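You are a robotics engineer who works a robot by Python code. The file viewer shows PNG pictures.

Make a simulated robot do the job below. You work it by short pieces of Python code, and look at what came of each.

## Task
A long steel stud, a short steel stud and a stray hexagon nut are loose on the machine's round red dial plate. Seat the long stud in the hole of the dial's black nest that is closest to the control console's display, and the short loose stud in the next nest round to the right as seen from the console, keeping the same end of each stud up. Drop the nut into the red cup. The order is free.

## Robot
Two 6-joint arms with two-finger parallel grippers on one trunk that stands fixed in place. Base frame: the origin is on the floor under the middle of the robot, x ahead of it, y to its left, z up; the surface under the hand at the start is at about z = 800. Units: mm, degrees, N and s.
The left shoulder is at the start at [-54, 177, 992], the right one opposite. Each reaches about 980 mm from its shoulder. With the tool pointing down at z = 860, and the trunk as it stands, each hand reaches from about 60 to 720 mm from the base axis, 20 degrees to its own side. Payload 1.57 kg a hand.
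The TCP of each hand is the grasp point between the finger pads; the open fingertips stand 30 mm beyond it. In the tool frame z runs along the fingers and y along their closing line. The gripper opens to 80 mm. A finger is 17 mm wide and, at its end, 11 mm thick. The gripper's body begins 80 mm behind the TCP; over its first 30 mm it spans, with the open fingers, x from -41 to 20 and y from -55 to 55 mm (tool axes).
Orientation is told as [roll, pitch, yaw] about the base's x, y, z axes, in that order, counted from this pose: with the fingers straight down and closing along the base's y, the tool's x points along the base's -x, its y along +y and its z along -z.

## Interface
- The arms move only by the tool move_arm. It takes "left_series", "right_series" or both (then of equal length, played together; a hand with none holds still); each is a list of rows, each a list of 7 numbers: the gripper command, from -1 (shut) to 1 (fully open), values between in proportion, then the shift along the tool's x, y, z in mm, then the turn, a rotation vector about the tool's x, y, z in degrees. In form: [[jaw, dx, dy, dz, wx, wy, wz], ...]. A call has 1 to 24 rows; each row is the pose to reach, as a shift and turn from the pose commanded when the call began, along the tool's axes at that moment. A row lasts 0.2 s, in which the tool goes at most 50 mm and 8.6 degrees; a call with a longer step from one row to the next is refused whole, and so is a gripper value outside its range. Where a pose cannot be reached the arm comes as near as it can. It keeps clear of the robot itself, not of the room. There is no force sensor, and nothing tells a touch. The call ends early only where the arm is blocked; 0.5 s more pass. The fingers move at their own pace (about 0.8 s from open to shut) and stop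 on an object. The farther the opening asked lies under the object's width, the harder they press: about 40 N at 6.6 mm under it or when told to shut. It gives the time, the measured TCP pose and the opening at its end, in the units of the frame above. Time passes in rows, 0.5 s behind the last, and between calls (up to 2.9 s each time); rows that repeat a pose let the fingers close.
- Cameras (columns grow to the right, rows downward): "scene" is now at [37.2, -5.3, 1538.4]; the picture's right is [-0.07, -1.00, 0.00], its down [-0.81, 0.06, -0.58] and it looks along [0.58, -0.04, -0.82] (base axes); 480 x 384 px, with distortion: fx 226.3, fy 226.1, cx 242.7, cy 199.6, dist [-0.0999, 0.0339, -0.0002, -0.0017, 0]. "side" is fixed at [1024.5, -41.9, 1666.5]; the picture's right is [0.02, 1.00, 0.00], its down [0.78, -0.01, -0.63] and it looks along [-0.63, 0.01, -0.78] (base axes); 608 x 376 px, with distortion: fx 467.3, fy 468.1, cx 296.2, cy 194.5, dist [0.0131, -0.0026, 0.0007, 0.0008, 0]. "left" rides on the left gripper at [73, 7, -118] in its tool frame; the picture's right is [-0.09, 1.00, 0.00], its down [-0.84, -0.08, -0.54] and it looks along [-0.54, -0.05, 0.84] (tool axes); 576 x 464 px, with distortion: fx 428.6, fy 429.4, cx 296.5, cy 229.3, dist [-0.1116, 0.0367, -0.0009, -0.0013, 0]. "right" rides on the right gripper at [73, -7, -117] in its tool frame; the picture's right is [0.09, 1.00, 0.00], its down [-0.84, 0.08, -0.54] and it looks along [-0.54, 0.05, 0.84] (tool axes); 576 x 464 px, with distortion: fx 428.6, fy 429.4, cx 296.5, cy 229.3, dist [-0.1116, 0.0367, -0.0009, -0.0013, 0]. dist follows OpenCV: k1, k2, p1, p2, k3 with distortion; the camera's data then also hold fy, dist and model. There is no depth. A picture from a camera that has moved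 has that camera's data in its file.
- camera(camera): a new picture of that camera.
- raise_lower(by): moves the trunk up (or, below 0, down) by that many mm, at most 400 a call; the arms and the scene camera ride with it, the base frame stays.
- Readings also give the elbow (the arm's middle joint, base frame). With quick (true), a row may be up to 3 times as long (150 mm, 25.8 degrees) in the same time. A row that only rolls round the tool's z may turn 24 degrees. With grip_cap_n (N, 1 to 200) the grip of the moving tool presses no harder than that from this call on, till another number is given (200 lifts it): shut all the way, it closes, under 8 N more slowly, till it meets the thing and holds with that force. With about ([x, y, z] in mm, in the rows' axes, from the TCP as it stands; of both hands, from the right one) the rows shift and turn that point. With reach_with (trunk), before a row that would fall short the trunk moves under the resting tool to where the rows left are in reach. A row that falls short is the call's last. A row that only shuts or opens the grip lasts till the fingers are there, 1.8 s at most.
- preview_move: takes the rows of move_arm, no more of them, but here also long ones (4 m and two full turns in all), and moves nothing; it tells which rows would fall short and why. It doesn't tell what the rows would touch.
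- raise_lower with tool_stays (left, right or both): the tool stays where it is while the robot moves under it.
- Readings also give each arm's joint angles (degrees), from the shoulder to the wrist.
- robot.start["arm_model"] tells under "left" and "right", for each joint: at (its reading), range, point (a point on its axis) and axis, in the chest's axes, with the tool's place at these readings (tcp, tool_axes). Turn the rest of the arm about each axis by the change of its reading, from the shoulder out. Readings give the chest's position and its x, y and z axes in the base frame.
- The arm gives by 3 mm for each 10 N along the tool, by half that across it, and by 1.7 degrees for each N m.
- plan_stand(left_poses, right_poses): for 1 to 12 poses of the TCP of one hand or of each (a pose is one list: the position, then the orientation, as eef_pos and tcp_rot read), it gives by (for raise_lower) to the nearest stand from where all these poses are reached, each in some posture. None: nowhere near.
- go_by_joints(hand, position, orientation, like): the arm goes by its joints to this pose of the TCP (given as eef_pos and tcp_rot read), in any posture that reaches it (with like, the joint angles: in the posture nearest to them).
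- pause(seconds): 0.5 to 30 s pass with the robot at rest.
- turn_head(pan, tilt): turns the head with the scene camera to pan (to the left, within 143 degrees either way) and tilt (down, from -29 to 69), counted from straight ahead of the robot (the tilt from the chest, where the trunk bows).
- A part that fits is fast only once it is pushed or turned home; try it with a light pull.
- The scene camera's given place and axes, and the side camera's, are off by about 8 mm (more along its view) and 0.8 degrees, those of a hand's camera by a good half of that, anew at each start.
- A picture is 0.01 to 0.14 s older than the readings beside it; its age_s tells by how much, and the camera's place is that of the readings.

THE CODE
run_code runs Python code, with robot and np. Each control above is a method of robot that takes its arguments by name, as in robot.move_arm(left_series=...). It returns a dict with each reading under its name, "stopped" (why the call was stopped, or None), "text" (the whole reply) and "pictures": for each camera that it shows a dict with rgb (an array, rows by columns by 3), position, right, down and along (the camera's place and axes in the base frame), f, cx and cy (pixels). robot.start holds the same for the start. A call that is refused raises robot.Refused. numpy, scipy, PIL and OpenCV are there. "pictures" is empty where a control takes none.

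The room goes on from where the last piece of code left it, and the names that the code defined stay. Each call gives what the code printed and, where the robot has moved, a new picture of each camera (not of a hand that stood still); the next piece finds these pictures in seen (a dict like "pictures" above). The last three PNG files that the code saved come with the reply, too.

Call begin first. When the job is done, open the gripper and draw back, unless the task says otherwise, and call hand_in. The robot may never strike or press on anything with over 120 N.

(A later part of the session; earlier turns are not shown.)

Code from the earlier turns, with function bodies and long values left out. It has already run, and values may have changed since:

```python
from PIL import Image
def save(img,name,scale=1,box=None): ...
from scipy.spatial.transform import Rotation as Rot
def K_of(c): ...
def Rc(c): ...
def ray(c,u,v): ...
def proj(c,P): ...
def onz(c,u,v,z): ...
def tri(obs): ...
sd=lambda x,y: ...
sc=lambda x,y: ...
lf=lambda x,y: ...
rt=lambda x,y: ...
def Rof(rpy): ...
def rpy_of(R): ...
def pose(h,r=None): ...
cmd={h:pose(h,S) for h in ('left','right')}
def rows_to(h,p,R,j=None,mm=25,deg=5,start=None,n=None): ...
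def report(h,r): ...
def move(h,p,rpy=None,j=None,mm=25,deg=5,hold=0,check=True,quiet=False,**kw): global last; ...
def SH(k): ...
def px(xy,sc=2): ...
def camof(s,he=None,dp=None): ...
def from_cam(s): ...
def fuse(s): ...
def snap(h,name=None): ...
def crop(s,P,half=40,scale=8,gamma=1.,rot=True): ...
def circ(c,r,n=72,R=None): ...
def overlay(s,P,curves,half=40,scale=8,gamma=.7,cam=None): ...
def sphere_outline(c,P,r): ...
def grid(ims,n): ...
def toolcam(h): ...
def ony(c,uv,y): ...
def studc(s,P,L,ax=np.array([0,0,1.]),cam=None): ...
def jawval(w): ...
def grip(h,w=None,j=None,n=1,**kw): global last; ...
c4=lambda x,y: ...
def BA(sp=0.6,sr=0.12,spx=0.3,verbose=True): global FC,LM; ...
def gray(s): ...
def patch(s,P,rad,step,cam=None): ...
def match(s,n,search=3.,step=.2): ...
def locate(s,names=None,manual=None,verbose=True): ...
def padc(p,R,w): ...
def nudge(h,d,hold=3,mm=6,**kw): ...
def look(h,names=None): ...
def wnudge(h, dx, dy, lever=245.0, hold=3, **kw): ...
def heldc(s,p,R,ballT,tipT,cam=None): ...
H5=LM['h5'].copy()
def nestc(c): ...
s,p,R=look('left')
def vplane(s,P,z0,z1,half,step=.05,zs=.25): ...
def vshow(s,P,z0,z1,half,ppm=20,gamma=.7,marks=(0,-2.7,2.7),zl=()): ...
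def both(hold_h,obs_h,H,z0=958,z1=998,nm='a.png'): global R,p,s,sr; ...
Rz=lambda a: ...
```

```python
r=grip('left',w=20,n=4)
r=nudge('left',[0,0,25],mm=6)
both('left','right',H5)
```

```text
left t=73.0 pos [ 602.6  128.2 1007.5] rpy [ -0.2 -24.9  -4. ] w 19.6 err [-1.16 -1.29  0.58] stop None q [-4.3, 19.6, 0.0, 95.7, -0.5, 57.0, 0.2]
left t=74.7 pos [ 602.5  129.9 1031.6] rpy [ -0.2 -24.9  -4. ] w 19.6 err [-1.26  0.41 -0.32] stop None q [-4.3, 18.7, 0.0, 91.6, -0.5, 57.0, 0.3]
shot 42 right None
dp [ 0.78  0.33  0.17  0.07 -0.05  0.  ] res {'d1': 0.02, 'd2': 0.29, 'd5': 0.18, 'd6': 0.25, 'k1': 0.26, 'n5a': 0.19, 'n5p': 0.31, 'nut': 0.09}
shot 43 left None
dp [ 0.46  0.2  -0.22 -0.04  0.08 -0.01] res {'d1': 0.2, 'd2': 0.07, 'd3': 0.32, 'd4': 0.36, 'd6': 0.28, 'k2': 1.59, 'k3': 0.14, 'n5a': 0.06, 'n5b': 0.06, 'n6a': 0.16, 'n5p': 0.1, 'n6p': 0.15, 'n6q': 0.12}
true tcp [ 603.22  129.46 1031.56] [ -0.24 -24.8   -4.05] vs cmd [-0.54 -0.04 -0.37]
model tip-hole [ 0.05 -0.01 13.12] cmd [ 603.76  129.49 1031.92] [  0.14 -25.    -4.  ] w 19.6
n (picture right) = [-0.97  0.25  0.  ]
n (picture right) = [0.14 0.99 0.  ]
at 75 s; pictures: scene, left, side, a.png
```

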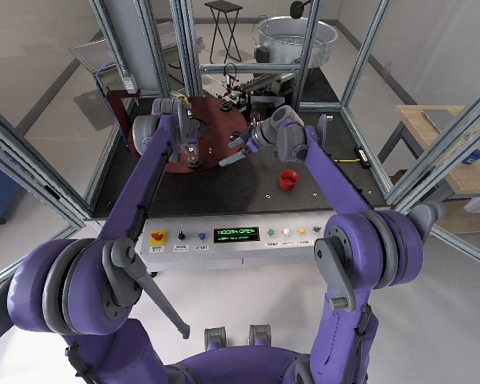

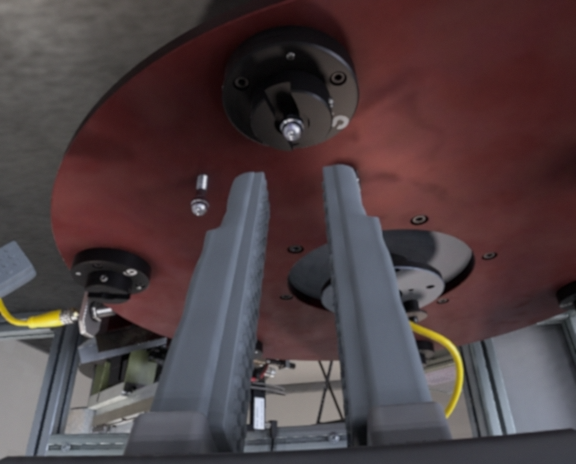

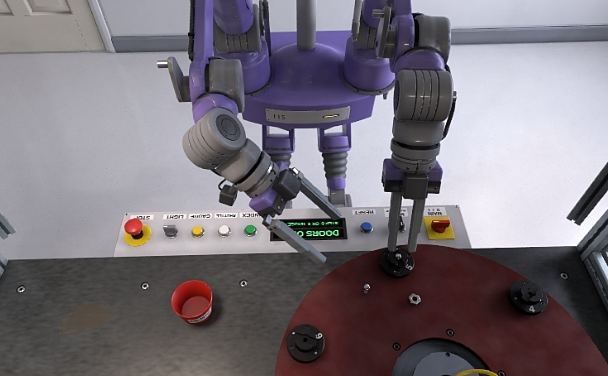

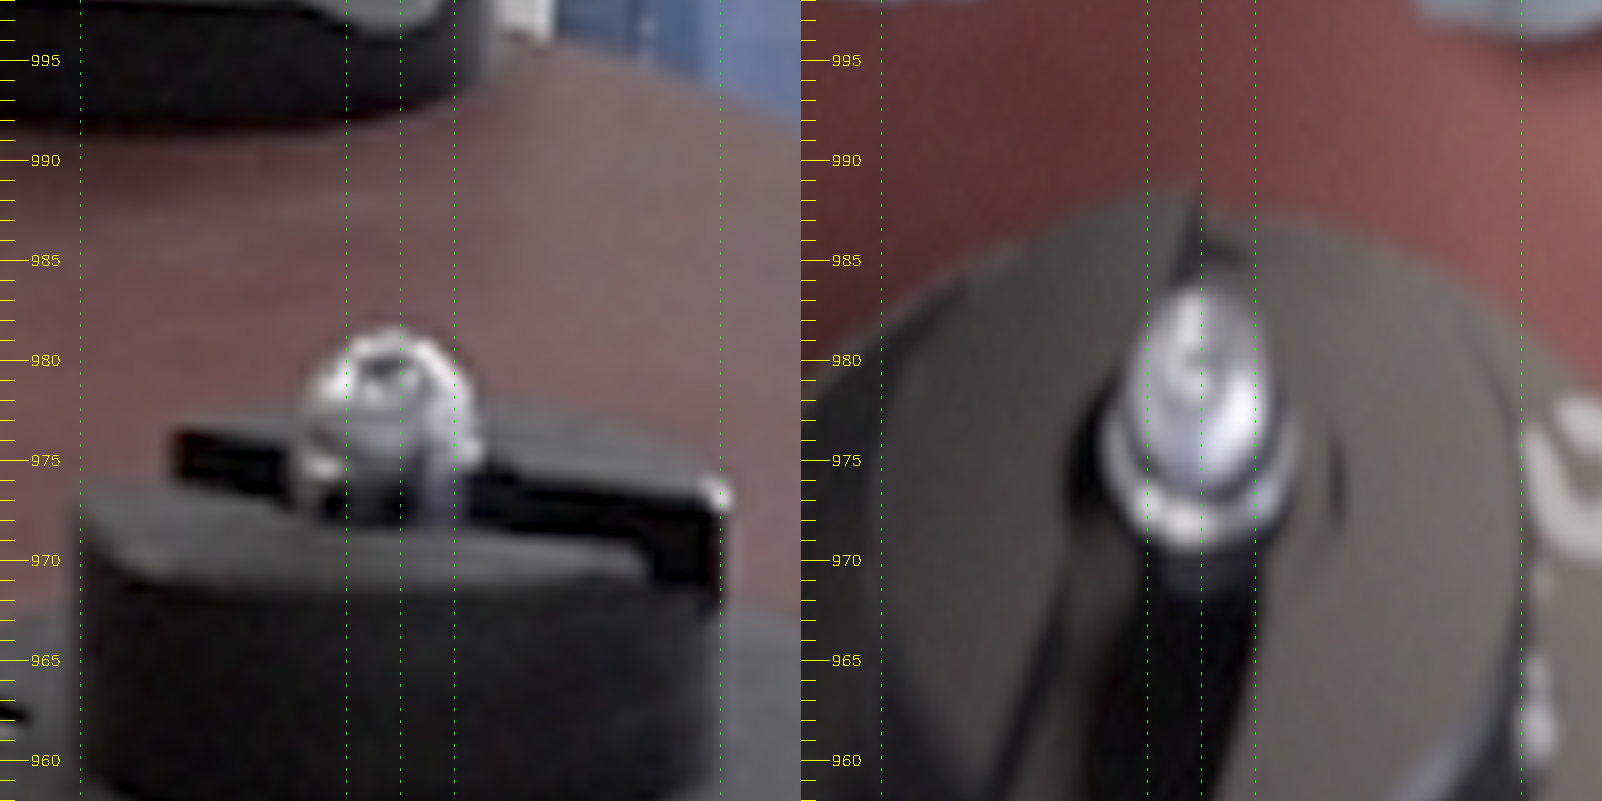

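```python
def nest_center(a,b,ref):
    m=(a+b)/2; d=b-a; n=np.array([-d[1],d[0],0])/np.linalg.norm(d[:2]); n*=np.sign(n@(ref-m)); return m+n*np.linalg.norm(d[:2])/(2*np.sqrt(3))
print(nest_center(LM['n5a'],LM['n5b'],H5),H5)
H6=nest_center(LM['n6a'],LM['n6b'],np.array([747.7,-31.4,961])); H6[2]=968.6; print(H6)
gA=np.array([2,0,24.5]); CA=LM['A']-[0,0,4.3]
for pitch in (-30,-33,-36,-39,-42):
    Rr_=Rof([0,pitch,-19]); out=[]
    for C in (CA,H6+[0,0,8],H6+[0,0,35]):
        out.append(robot.plan_stand(left_poses=[list(C-Rr_@gA)+[0,pitch,-19]])['by'])
    print(pitch,out)
r=move('right',(590,-90,1060),[0,-45,62],mm=20)
r=move('right',(685,-130,1038),[0,-42,60],mm=20,hold=2)
sr=snap('right'); locate(sr)
Image.fromarray(np.hstack([vshow(sr,H6,950,990,20,marks=(0,-3.1,3.1,-16,16)),overlay(sr,H6,nestc(H6),50,8,.6)[:801] if False else np.pad(overlay(sr,H6,nestc(H6),50,8,.6),((0,1),(0,0),(0,0)))])).save('a.png')
```

```text
[611.33 128.64 960.86] [611.45 128.51 968.45]
[747.71 -31.55 968.6 ]
-30 [0.0, None, None]
-33 [0.0, None, None]
-36 [0.0, 0.0, 0.0]
-39 [0.0, 0.0, 0.0]
-42 [0.0, 0.0, 0.0]
right t=76.2 pos [ 589.6  -90.4 1059.4] rpy [ -0.2 -45.   61.9] w 80.1 err [-0.4 -0.4 -0.6] stop None q [5.4, 20.4, 0.0, 93.7, 45.3, 68.2, -79.6]
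right t=78.0 pos [ 684.9 -129.5 1036.9] rpy [  0.  -42.4  59.8] w 80.1 err [-0.1  0.5 -1.1] stop None q [7.4, 39.8, 0.0, 83.4, 42.8, 68.9, -78.4]
shot 44 right None
dp [-0.24 -0.01  0.09 -0.04  0.02  0.04] res {'d1': 0.15, 'd2': 0.14, 'd5': 0.12, 'd6': 0.15, 'k1': 0.11, 'k2': 0.12, 'k3': 0.17, 'n6a': 0.14, 'n6p': 0.17}
n (picture right) = [-0.87  0.5   0.  ]
at 78 s; pictures: scene, right, side, a.png
```

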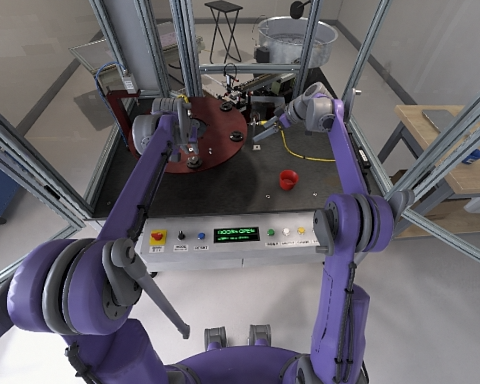

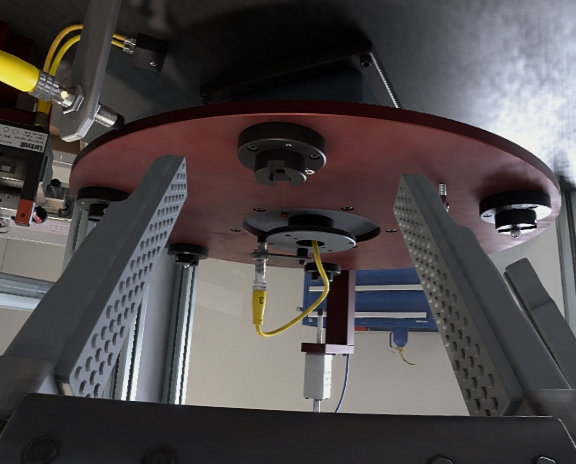

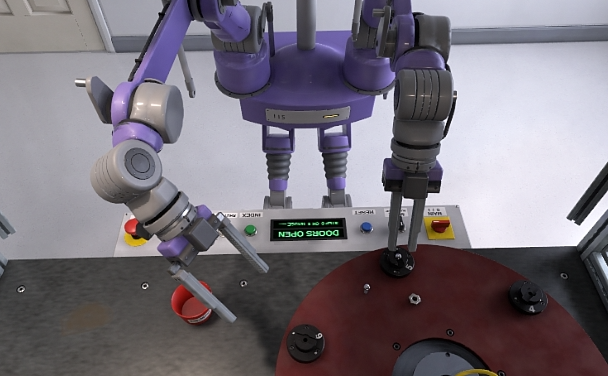

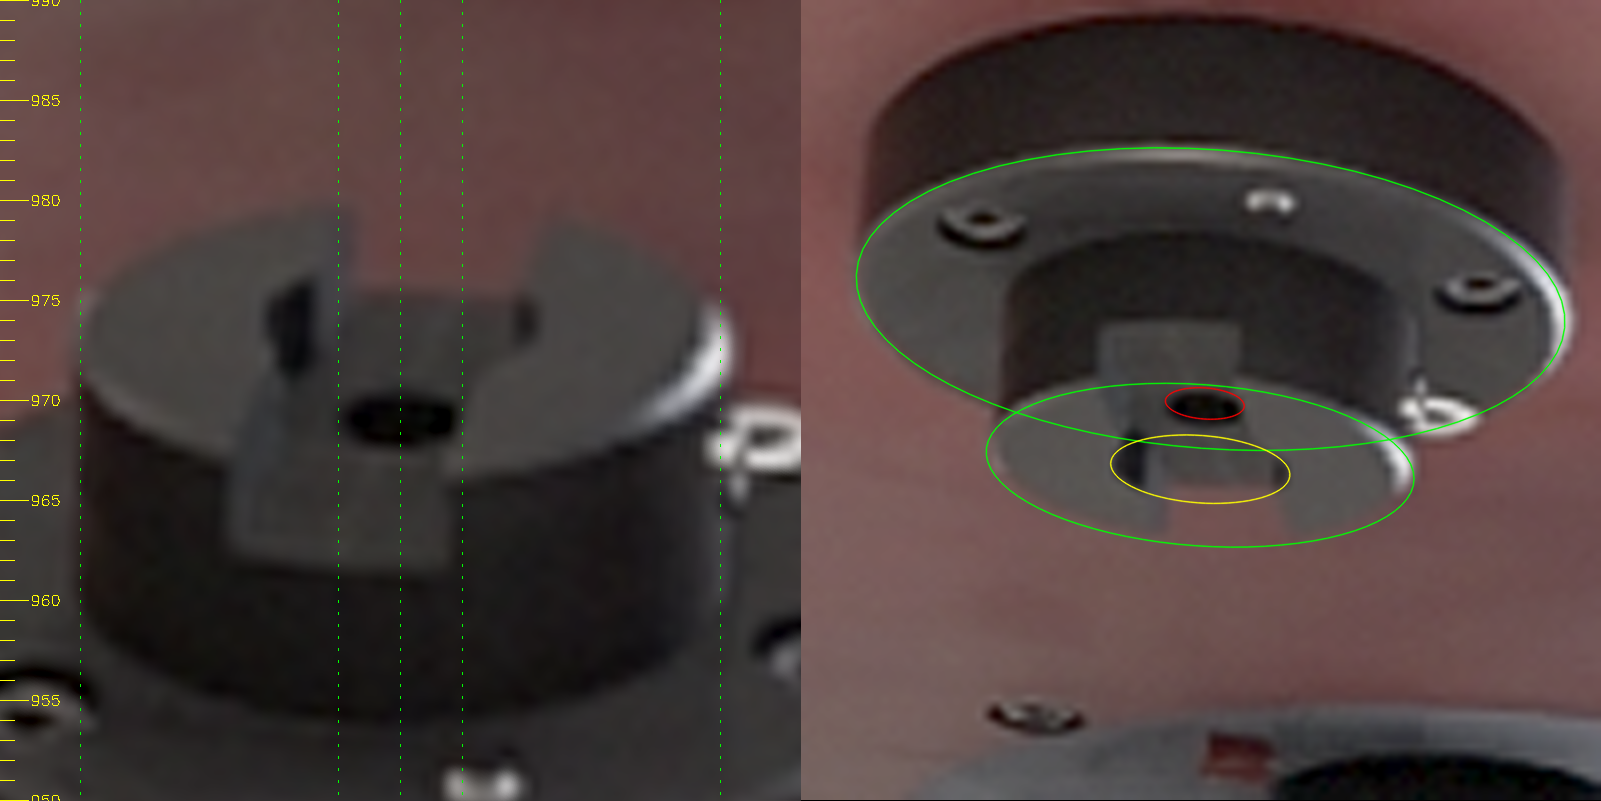

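```python
H6[2]=968.9
RA=Rof([0,-37,-19]); TA=CA-RA@gA; print(TA)
r=move('left',cmd['left'][0]+[10,-10,15],None,j=jawval(26))
r=move('left',TA+[0,0,45],RA,mm=15,deg=4)
r=move('left',TA+[0,0,20],RA,mm=8,hold=3)
s,p,R=look('left'); print('collar in tool',R.T@(CA-p))
Image.fromarray(overlay(s,CA,studc(s,LM['A'],20.9)+padc(p,R,26),60,8)).save('a.png')
```

```text
[650.75  74.87 987.22]
left t=78.8 pos [ 614.   120.1 1047.6] rpy [ -0.2 -24.9  -4. ] w 25.9 err [0.24 0.61 0.68] stop None q [-5.3, 20.3, 0.0, 88.0, -1.2, 57.0, 1.4]
left t=80.2 pos [ 649.7   74.6 1031.7] rpy [ -0.4 -36.8 -18.4] w 25.9 err [-1.05 -0.27 -0.52] stop None q [-6.2, 22.3, 0.0, 93.8, 9.7, 46.2, -17.2]
left t=81.7 pos [ 648.9   74.  1007.3] rpy [ -0.4 -37.  -18.8] w 25.9 err [-1.85 -0.87  0.08] stop None q [-6.1, 23.5, 0.0, 98.0, 10.3, 46.3, -18.1]
shot 45 left None
dp [ 0.58  0.18 -0.53 -0.07  0.05  0.02] res {'d1': 0.2, 'd6': 0.26, 'k1': 0.4, 'n6a': 0.15, 'n6p': 0.2, 'nut': 0.01}
true tcp [ 650.48   74.   1006.5 ] [ -0.48 -36.92 -18.83] vs cmd [-0.27 -0.86 -0.72]
collar in tool [13.57  1.2  39.89]
at 82 s; pictures: scene, left, side, a.png
```

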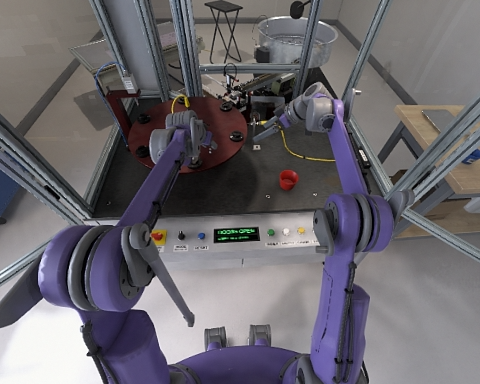

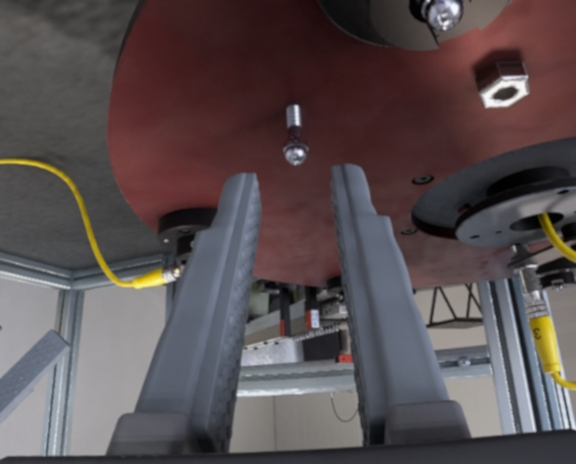

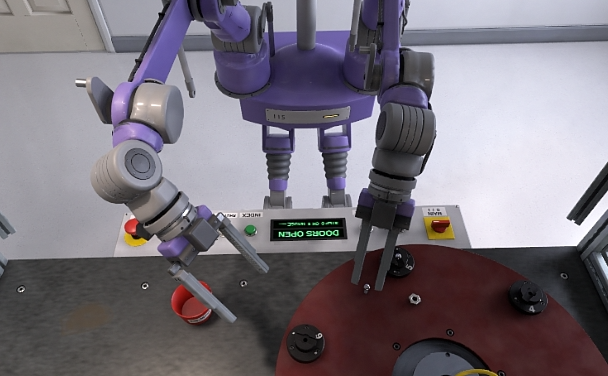

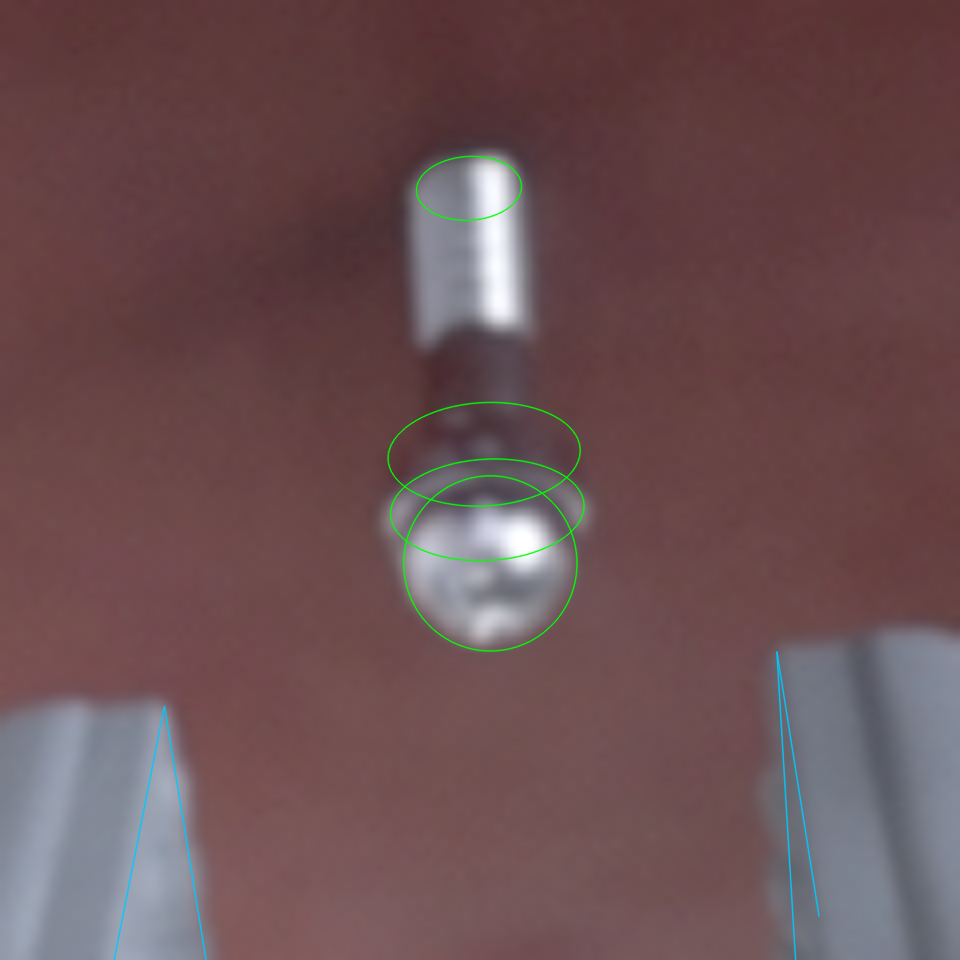

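```python
r=move('left',cmd['left'][0]+(CA-R@gA-p)*[1,.8,1],Rof([.3,-37,-19]),mm=5,hold=3)
s,p,R=look('left'); print('collar in tool',R.T@(CA-p))
Image.fromarray(overlay(s,CA,studc(s,LM['A'],20.9)+padc(p,R,26),60,8)).save('a.png')
```

```text
left t=83.2 pos [650.5  74.8 988.2] rpy [  0.2 -36.8 -18.8] w 25.9 err [-0.6  -0.88  0.25] stop None q [-6.2, 24.3, 0.0, 101.0, 9.2, 46.2, -17.1]
shot 46 left None
dp [ 0.23  0.91 -0.25 -0.13 -0.03 -0.04] res {'d1': 0.22, 'k1': 0.34, 'n6a': 0.84, 'n6p': 0.29, 'nut': 0.08}
true tcp [650.78  75.16 987.6 ] [  0.04 -36.91 -18.73] vs cmd [-0.32 -0.51 -0.36]
collar in tool [ 2.13 -0.37 24.84]
at 83 s; pictures: scene, left, side, a.png
```

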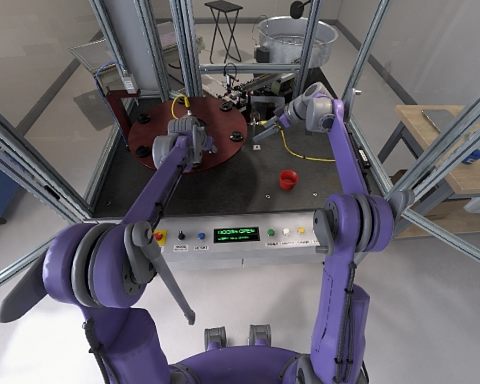

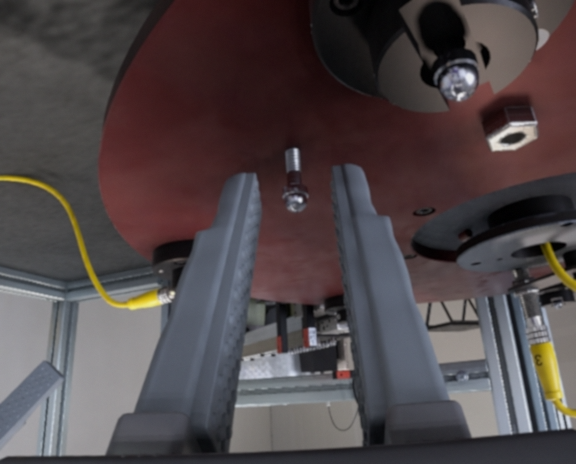

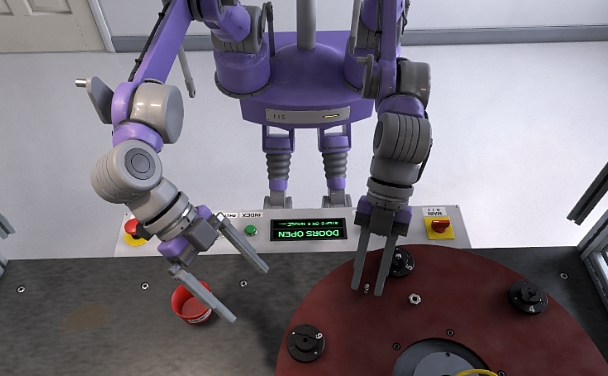

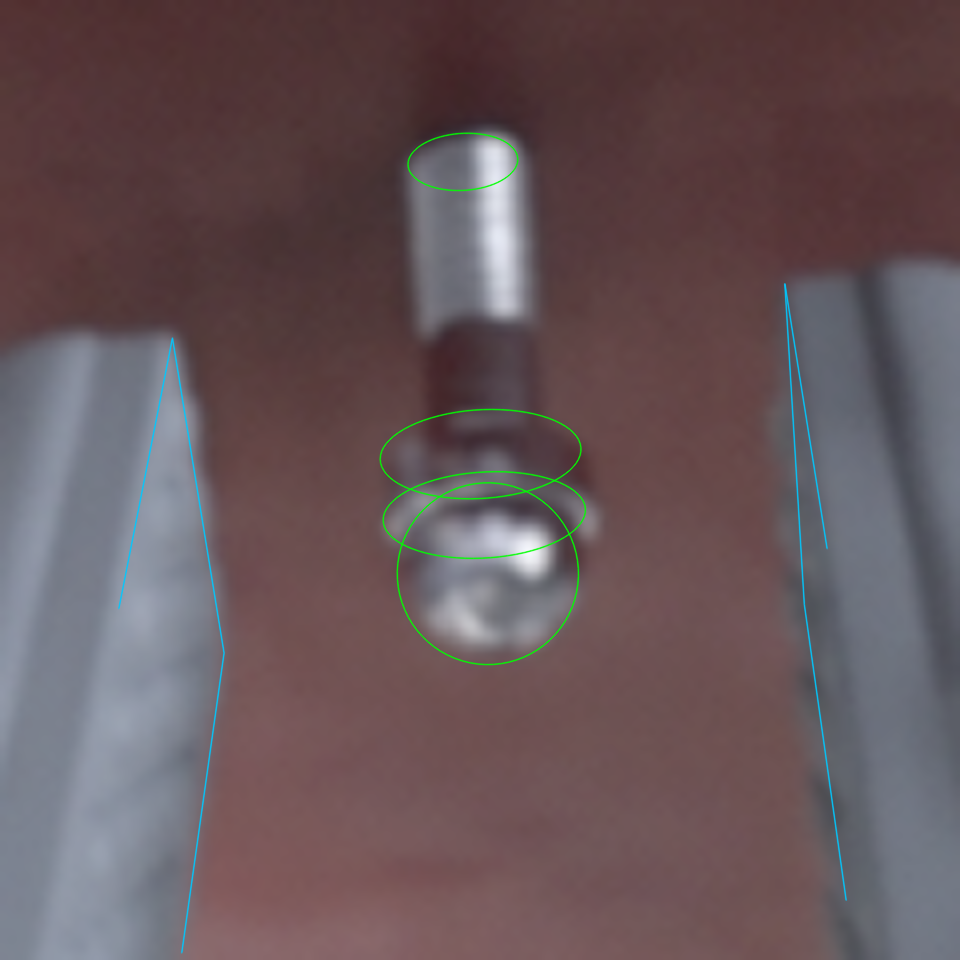

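```python
r=grip('left',w=15,n=2)
r=grip('left',j=-1,n=1,grip_cap_n=6)
r=grip('left',j=-1,n=3,grip_cap_n=6)
s,p,R=look('left'); print('collar in tool',R.T@(CA-p))
ballT=R.T@(LM['A']-p); tipT=R.T@(LM['A']-[0,0,20.9]-p); print(ballT,tipT)
ims=[overlay(s,(293,180),heldc(s,p,R,ballT,tipT),40,6)]
r=grip('left',j=-1,n=6,grip_cap_n=28)
s,p,R=look('left'); ims.append(overlay(s,(293,180),heldc(s,p,R,ballT,tipT),40,6))
r=robot.pause(seconds=4); last=r; report('left',r)
s,p,R=look('left'); ims.append(overlay(s,(293,180),heldc(s,p,R,ballT,tipT),40,6))
Image.fromarray(np.hstack(ims)).save('a.png')
```

```text
left t=84.2 pos [650.5  74.8 988.2] rpy [  0.2 -36.7 -18.8] w 15.0 err [-0.6  -0.88  0.25] stop None q [-6.2, 24.3, 0.0, 101.0, 9.2, 46.2, -17.1]
left t=85.8 pos [650.5  74.8 988.2] rpy [  0.2 -36.7 -18.8] w 8.4 err [-0.6  -0.88  0.25] stop None q [-6.2, 24.3, 0.0, 101.0, 9.2, 46.2, -17.1]
left t=86.5 pos [650.5  74.8 988.2] rpy [  0.2 -36.7 -18.8] w 8.4 err [-0.6  -0.88  0.25] stop None q [-6.2, 24.3, 0.0, 101.0, 9.2, 46.2, -17.1]
shot 47 left None
dp [ 0.01  0.85 -0.15 -0.11 -0.05 -0.03] res {'d1': 0.13, 'd6': 0.17, 'k1': 0.46, 'n6a': 0.32, 'n6p': 0.29, 'nut': 0.11}
true tcp [650.57  75.11 987.69] [  0.08 -36.87 -18.74] vs cmd [-0.53 -0.57 -0.26]
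collar in tool [ 2.03 -0.27 25.03]
[-0.55 -0.26 21.59] [11.99 -0.28 38.31]
left t=87.8 pos [650.5  74.8 988.2] rpy [  0.2 -36.7 -18.8] w 7.9 err [-0.6  -0.88  0.25] stop None q [-6.2, 24.3, 0.0, 101.0, 9.2, 46.2, -17.1]
shot 48 left None
dp [-0.1   0.83 -0.09 -0.11 -0.04 -0.01] res {'d1': 0.15, 'd6': 0.19, 'k1': 0.46, 'n6a': 0.18, 'n6p': 0.18, 'nut': 0.1}
true tcp [650.45  75.09 987.76] [  0.08 -36.87 -18.73] vs cmd [-0.65 -0.59 -0.19]
left t=91.8 pos [650.5  74.8 988.2] rpy [  0.2 -36.7 -18.8] w 7.9 err [-0.6  -0.88  0.25] stop None q [-6.2, 24.3, 0.0, 101.0, 9.2, 46.2, -17.1]
shot 49 left None
dp [-0.09  0.83 -0.1  -0.1  -0.04 -0.02] res {'d1': 0.14, 'd6': 0.19, 'k1': 0.46, 'n6a': 0.19, 'n6p': 0.2, 'nut': 0.1}
true tcp [650.47  75.09 987.74] [  0.08 -36.86 -18.73] vs cmd [-0.63 -0.59 -0.21]
at 92 s; pictures: scene, left, side, a.png
```

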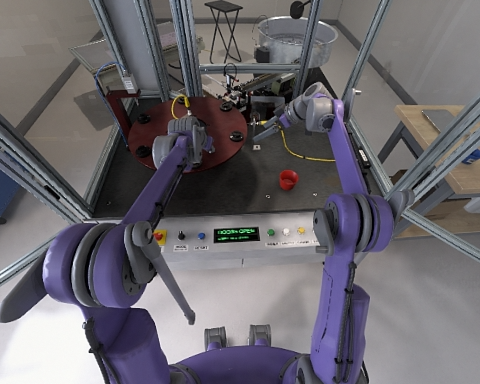

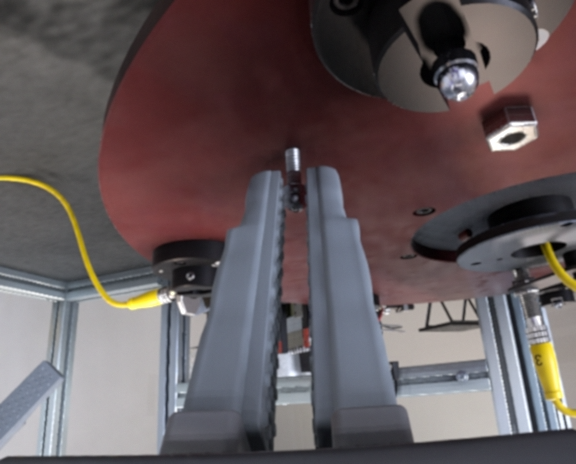

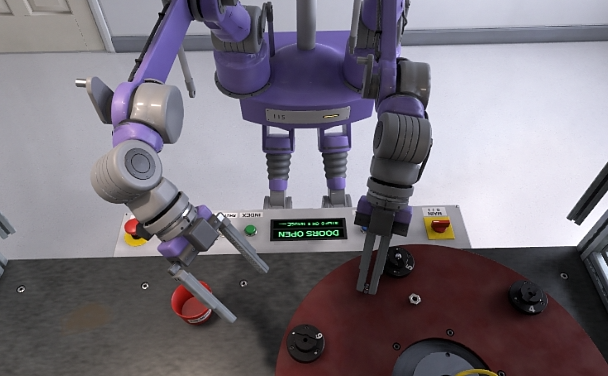

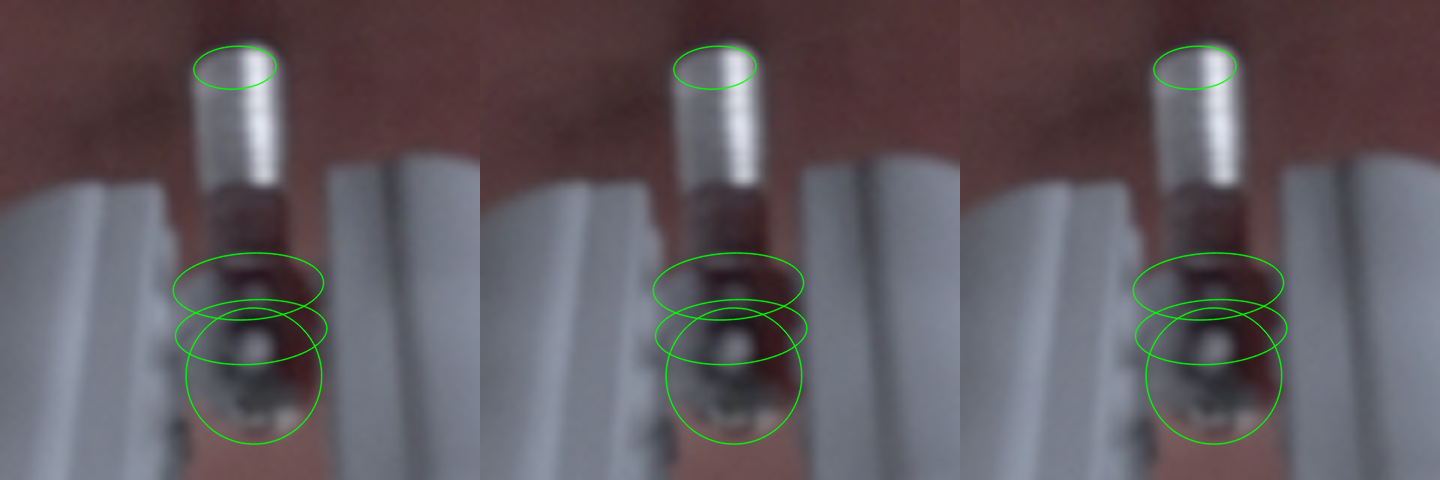

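```python
tipT=tipT+[0,.15,0]; ballT=ballT+[0,.2,0]
ims=[overlay(s,(293,180),heldc(s,p,R,ballT,tipT),40,6)]
r=nudge('left',[0,0,8],mm=2,hold=1)
s,p,R=look('left'); ims.append(overlay(s,(293,180),heldc(s,p,R,ballT,tipT),40,6))
r=nudge('left',[0,0,26],mm=4,hold=1)
s,p,R=look('left'); ims.append(overlay(s,(293,180),heldc(s,p,R,ballT,tipT),40,6))
tip=p+R@tipT; print(tip)
r=nudge('left',[(H6[0]-tip[0])/2,(H6[1]-tip[1])/2,0],mm=5,hold=2)
s,p,R=look('left'); ims.append(overlay(s,(293,180),heldc(s,p,R,ballT,tipT),40,6))
Image.fromarray(grid(ims,4)).save('a.png')
```

```text
left t=93.1 pos [650.7  74.7 996.9] rpy [  0.2 -36.7 -18.8] w 7.9 err [-0.4  -0.98  0.95] stop None q [-6.2, 23.9, 0.0, 99.7, 9.2, 46.2, -17.1]
shot 50 left None
dp [-0.09  0.47 -1.21 -0.1  -0.02  0.1 ] res {'d1': 0.34, 'd6': 0.22, 'k1': 0.4, 'n6a': 0.03, 'n6p': 0.15, 'nut': 0.14}
true tcp [650.28  74.91 996.16] [  0.11 -36.79 -18.69] vs cmd [-0.82 -0.77  0.21]
left t=94.8 pos [ 649.3   74.6 1022.6] rpy [  0.2 -36.7 -18.8] w 7.9 err [-1.8  -1.08  0.65] stop None q [-6.2, 22.7, 0.0, 95.6, 9.1, 46.2, -17.0]
shot 51 left None
dp [-0.21 -0.14 -1.04 -0.1  -0.03 -0.03] res {'d1': 0.15, 'd6': 0.54, 'k1': 0.14, 'k2': 0.54, 'n6a': 0.33, 'n6p': 0.22, 'n6q': 0.26, 'nut': 0.24}
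true tcp [ 650.14   75.14 1021.72] [  0.16 -36.77 -18.8 ] vs cmd [-0.95 -0.54 -0.24]
[662.75  70.81 983.85]
left t=98.1 pos [ 692.5   24.8 1022.6] rpy [  0.2 -36.7 -18.8] w 7.9 err [-1.08  0.3   0.65] stop None q [-10.7, 31.6, 0.0, 90.0, 4.9, 45.7, -10.9]
shot 52 left None
dp [-0.02 -0.28 -0.31 -0.08  0.03 -0.07] res {'d1': 0.12, 'd5': 0.12, 'd6': 0.18, 'k1': 0.19, 'n6a': 0.2, 'n6p': 0.23}
true tcp [ 692.82   24.06 1022.08] [  0.14 -36.72 -18.78] vs cmd [-0.76 -0.43  0.12]
at 98 s; pictures: scene, left, side, a.png
```

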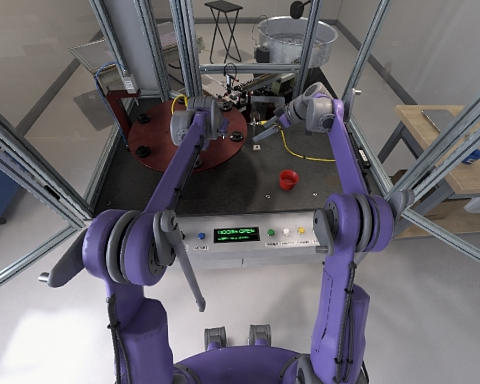

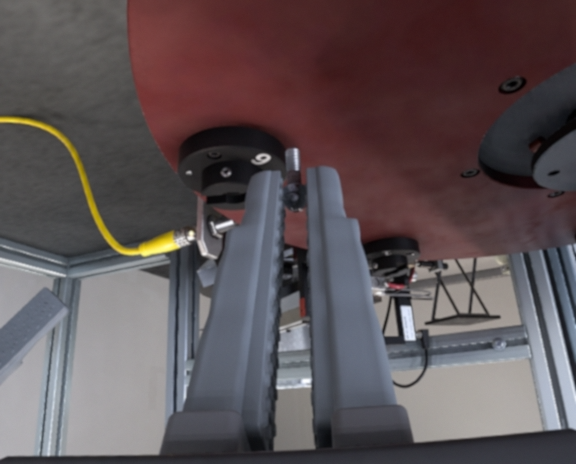

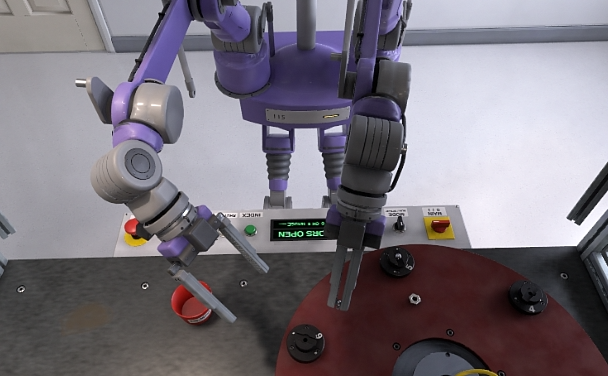

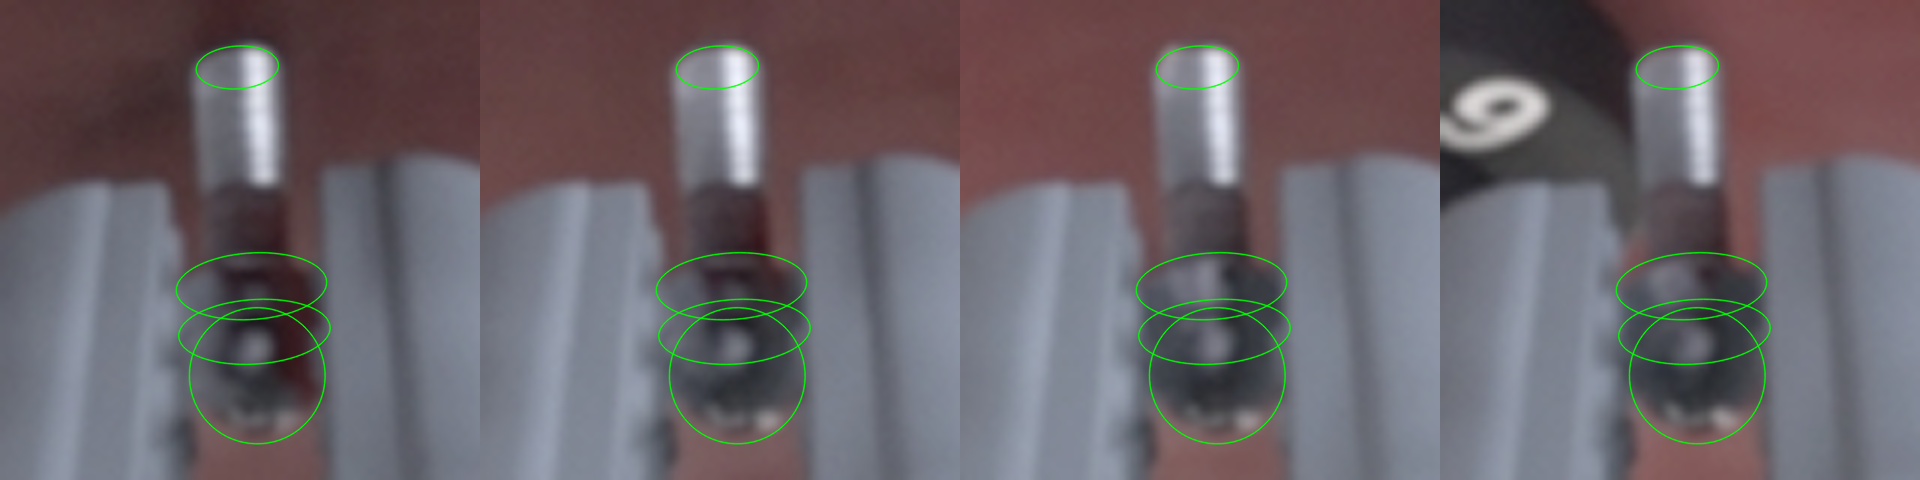

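```python
tip=p+R@tipT
r=nudge('left',[(H6[0]-tip[0]),(H6[1]-tip[1]),0],mm=5,hold=0)
r=nudge('left',[0,0,-5],mm=2,hold=3)
both('left','right',H6)
```

```text
left t=101.3 pos [ 734.1  -26.  1020.8] rpy [  0.2 -36.7 -18.8] w 7.9 err [-1.8   0.79 -1.15] stop None q [-14.5, 43.3, 0.0, 81.2, 1.2, 45.5, -5.7]
left t=102.6 pos [ 734.9  -27.7 1017.5] rpy [  0.2 -36.7 -18.8] w 7.9 err [-1.   -0.91  0.55] stop None q [-14.4, 43.3, 0.0, 82.1, 1.2, 45.5, -5.7]
shot 53 right None
dp [ 0.08  0.35  0.37 -0.07 -0.01  0.02] res {'d1': 0.22, 'd2': 0.04, 'd5': 0.04, 'k2': 0.1, 'k3': 0.06, 'n6a': 0.05, 'n6p': 0.23}
shot 54 left None
dp [ 0.04 -0.12 -0.11 -0.01  0.02  0.03] res {'n6a': 0.14, 'n6p': 0.07, 'n6q': 0.09}
true tcp [ 734.39  -27.24 1017.54] [  0.21 -36.71 -18.77] vs cmd [-1.51 -0.45  0.59]
model tip-hole [-0.74  0.04 10.76] cmd [ 735.9   -26.79 1016.95] [  0.3 -37.  -19. ] w 7.9
n (picture right) = [-0.87  0.5   0.  ]
n (picture right) = [0.37 0.93 0.  ]
at 103 s; pictures: scene, left, side, a.png
```

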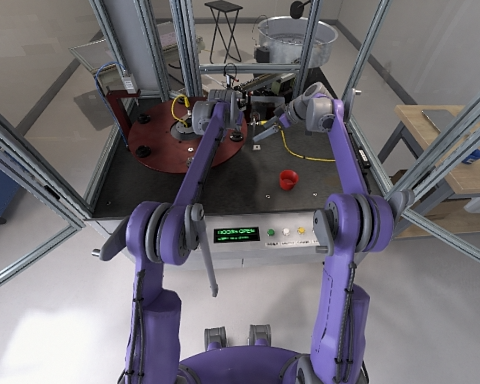

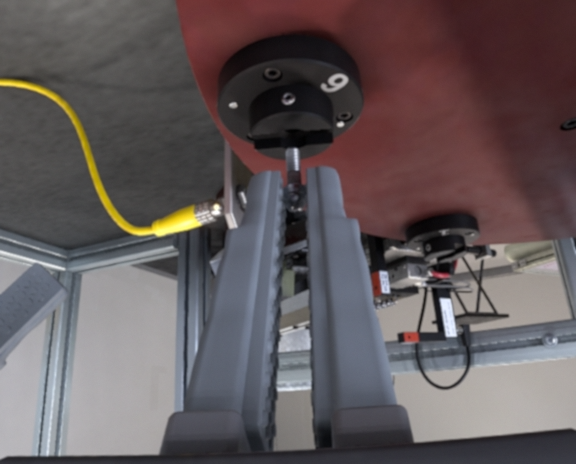

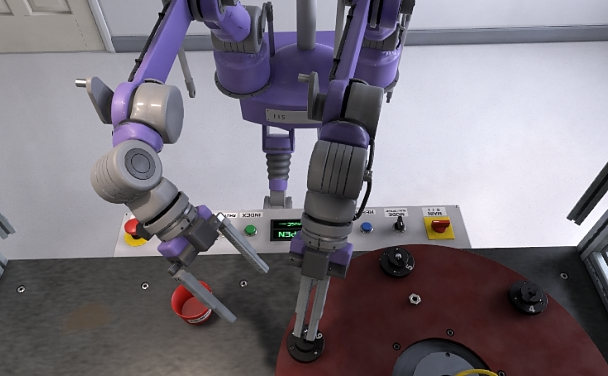

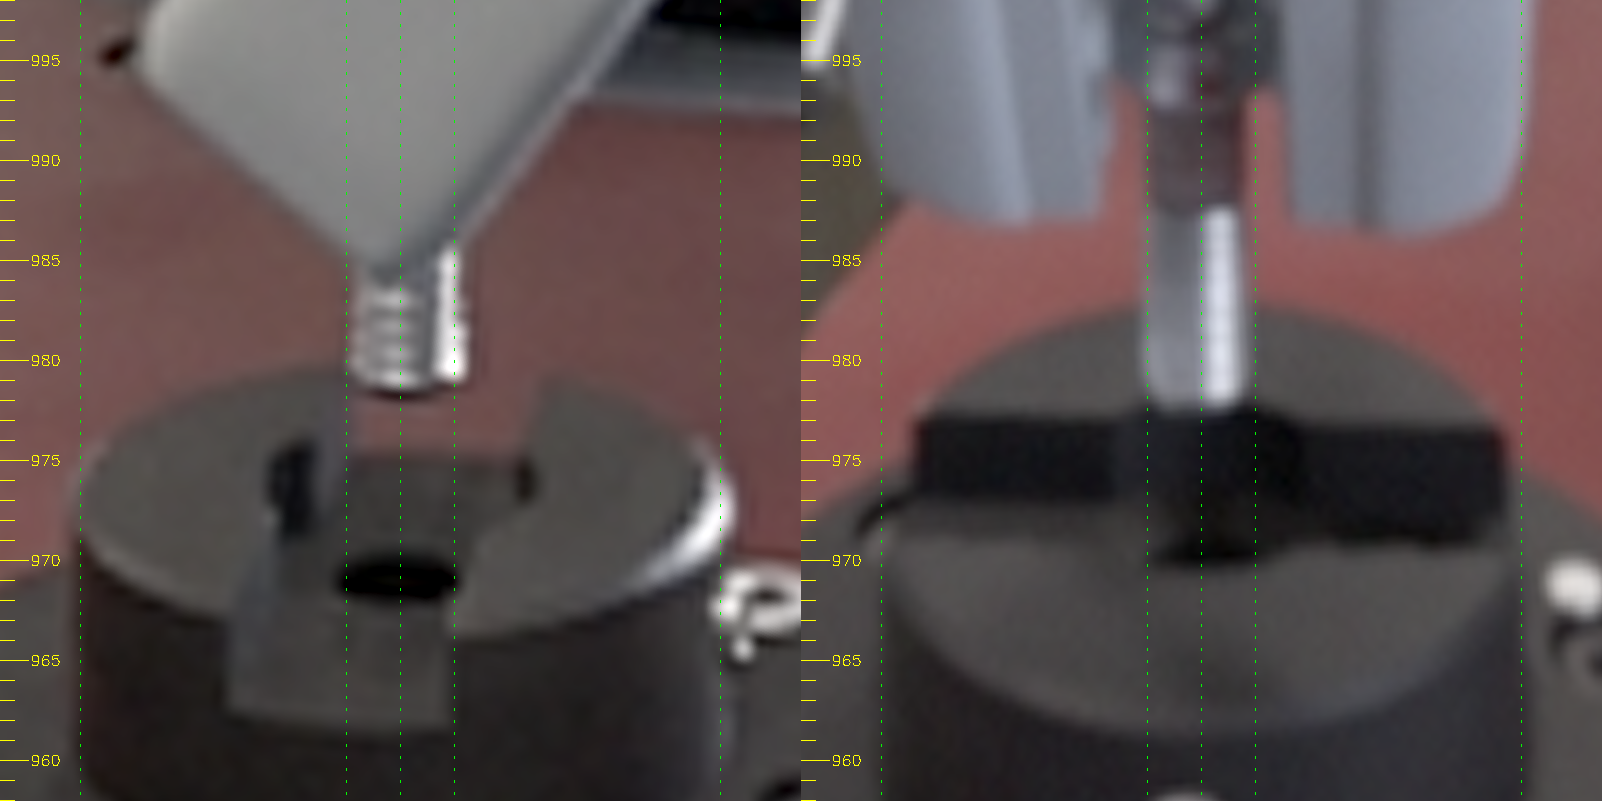

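```python
r=nudge('left',[.6,.15,-7.5],mm=1.5,hold=3)
both('left','right',H6)
```

```text
left t=104.5 pos [ 735.1  -26.7 1009.6] rpy [  0.2 -36.7 -18.8] w 7.9 err [-1.4  -0.06  0.15] stop None q [-14.4, 43.5, 0.0, 83.3, 1.3, 45.5, -5.8]
shot 55 right None
dp [ 0.07  0.3   0.38 -0.08 -0.01  0.01] res {'d1': 0.21, 'd2': 0.05, 'd5': 0.04, 'k2': 0.07, 'n6a': 0.12, 'n6p': 0.29}
shot 56 left None
dp [-0.08  0.18 -0.46 -0.    0.04  0.04] res {'n6a': 0.15, 'n6p': 0.05, 'n6q': 0.16}
true tcp [ 735.22  -26.92 1009.89] [  0.2  -36.73 -18.74] vs cmd [-1.28 -0.28  0.44]
model tip-hole [0.11 0.36 3.11] cmd [ 736.5   -26.64 1009.45] [  0.3 -37.  -19. ] w 7.9
n (picture right) = [-0.87  0.5   0.  ]
n (picture right) = [0.38 0.93 0.  ]
at 105 s; pictures: scene, left, side, a.png
```

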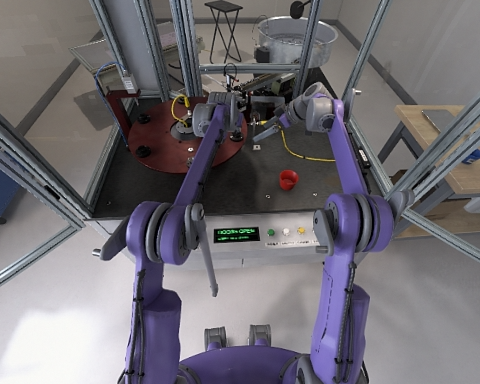

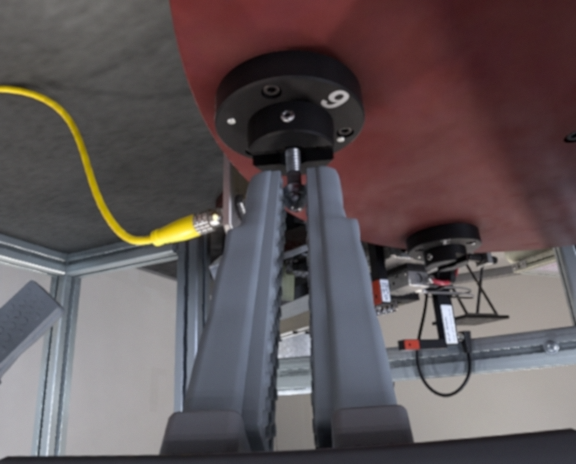

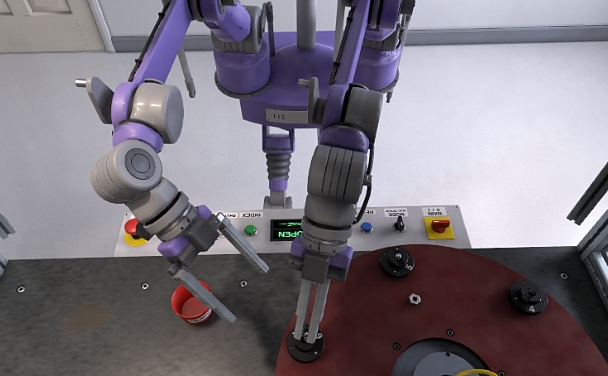

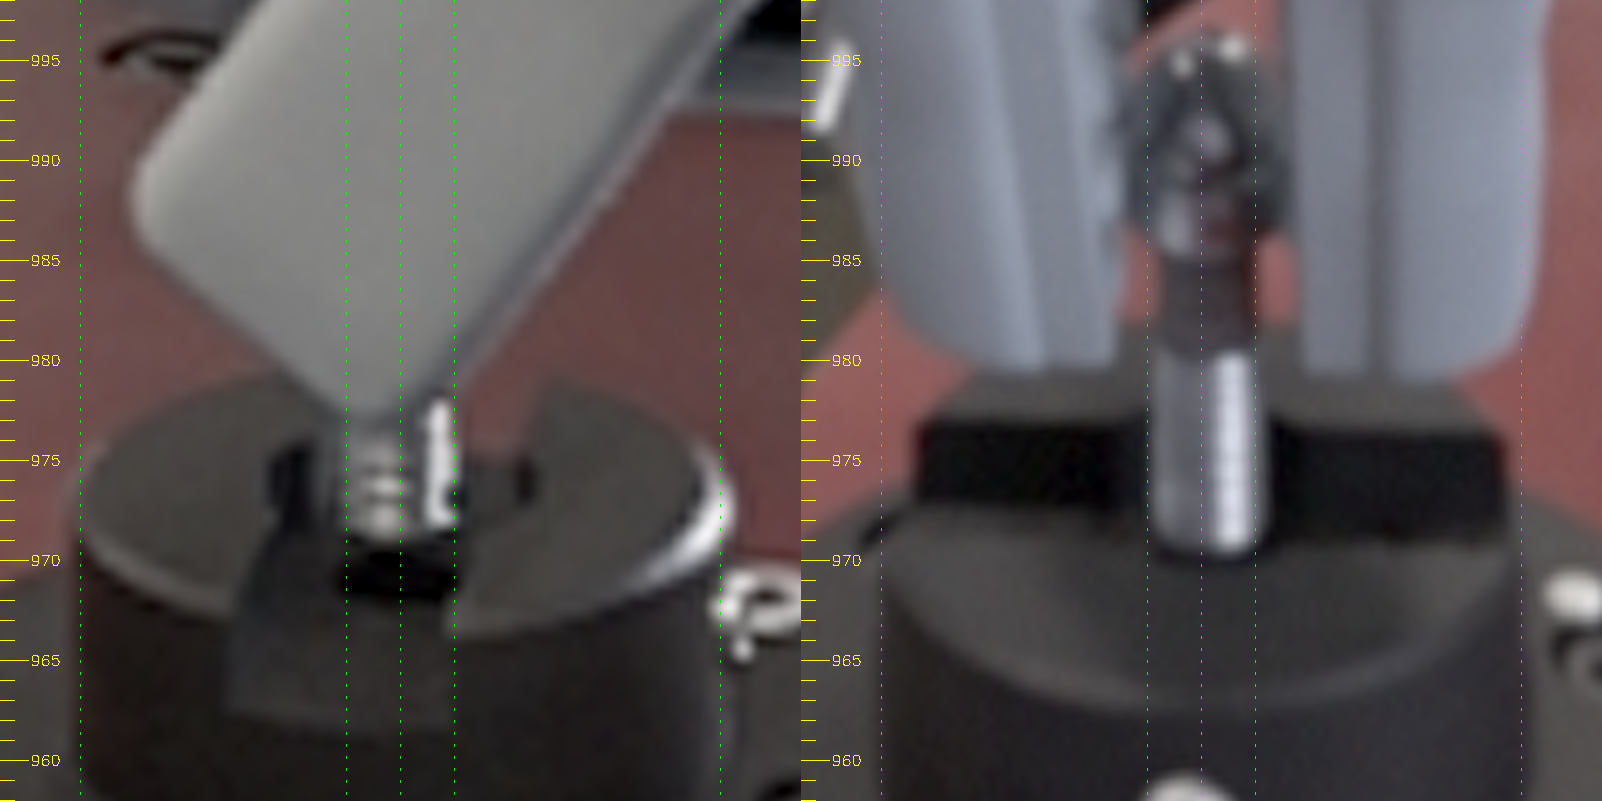

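```python
r=move('left',cmd['left'][0],Rz(-1)@cmd['left'][1],hold=1)
r=nudge('left',[0,0,-5.5],mm=1,hold=3)
both('left','right',H6)
print('finger corner z',(p+R@[8.5,0,29.6])[2])
```

```text
left t=105.0 pos [ 735.2  -26.2 1009.6] rpy [  0.3 -36.8 -19.8] w 7.9 err [-1.3   0.44  0.15] stop None q [-14.1, 43.5, 0.0, 83.2, 2.3, 45.5, -7.5]
left t=106.9 pos [ 736.3  -26.1 1004. ] rpy [  0.2 -36.8 -19.8] w 7.9 err [-0.2   0.54  0.05] stop None q [-14.1, 43.6, 0.0, 84.1, 2.3, 45.5, -7.5]
shot 57 right None
dp [ 0.16  0.33  0.38 -0.07  0.01  0.02] res {'d1': 0.16, 'd2': 0.06, 'd5': 0.04, 'd6': 0.12, 'k2': 0.06, 'n6a': 0.16, 'n6p': 0.31}
shot 58 left None
dp [-0.34 -0.53 -0.64 -0.02  0.06  0.03] res {'n6a': 0.17, 'n6p': 0.05, 'n6q': 0.18}
true tcp [ 735.88  -26.74 1004.36] [  0.24 -36.78 -19.8 ] vs cmd [-0.62 -0.1   0.4 ]
model tip-hole [ 0.72  0.32 -2.41] cmd [ 736.5   -26.64 1003.95] [  0.3 -37.  -20. ] w 7.9
n (picture right) = [-0.87  0.5   0.  ]
n (picture right) = [0.39 0.92 0.  ]
finger corner z 975.5582561795793
at 107 s; pictures: scene, left, side, a.png
```

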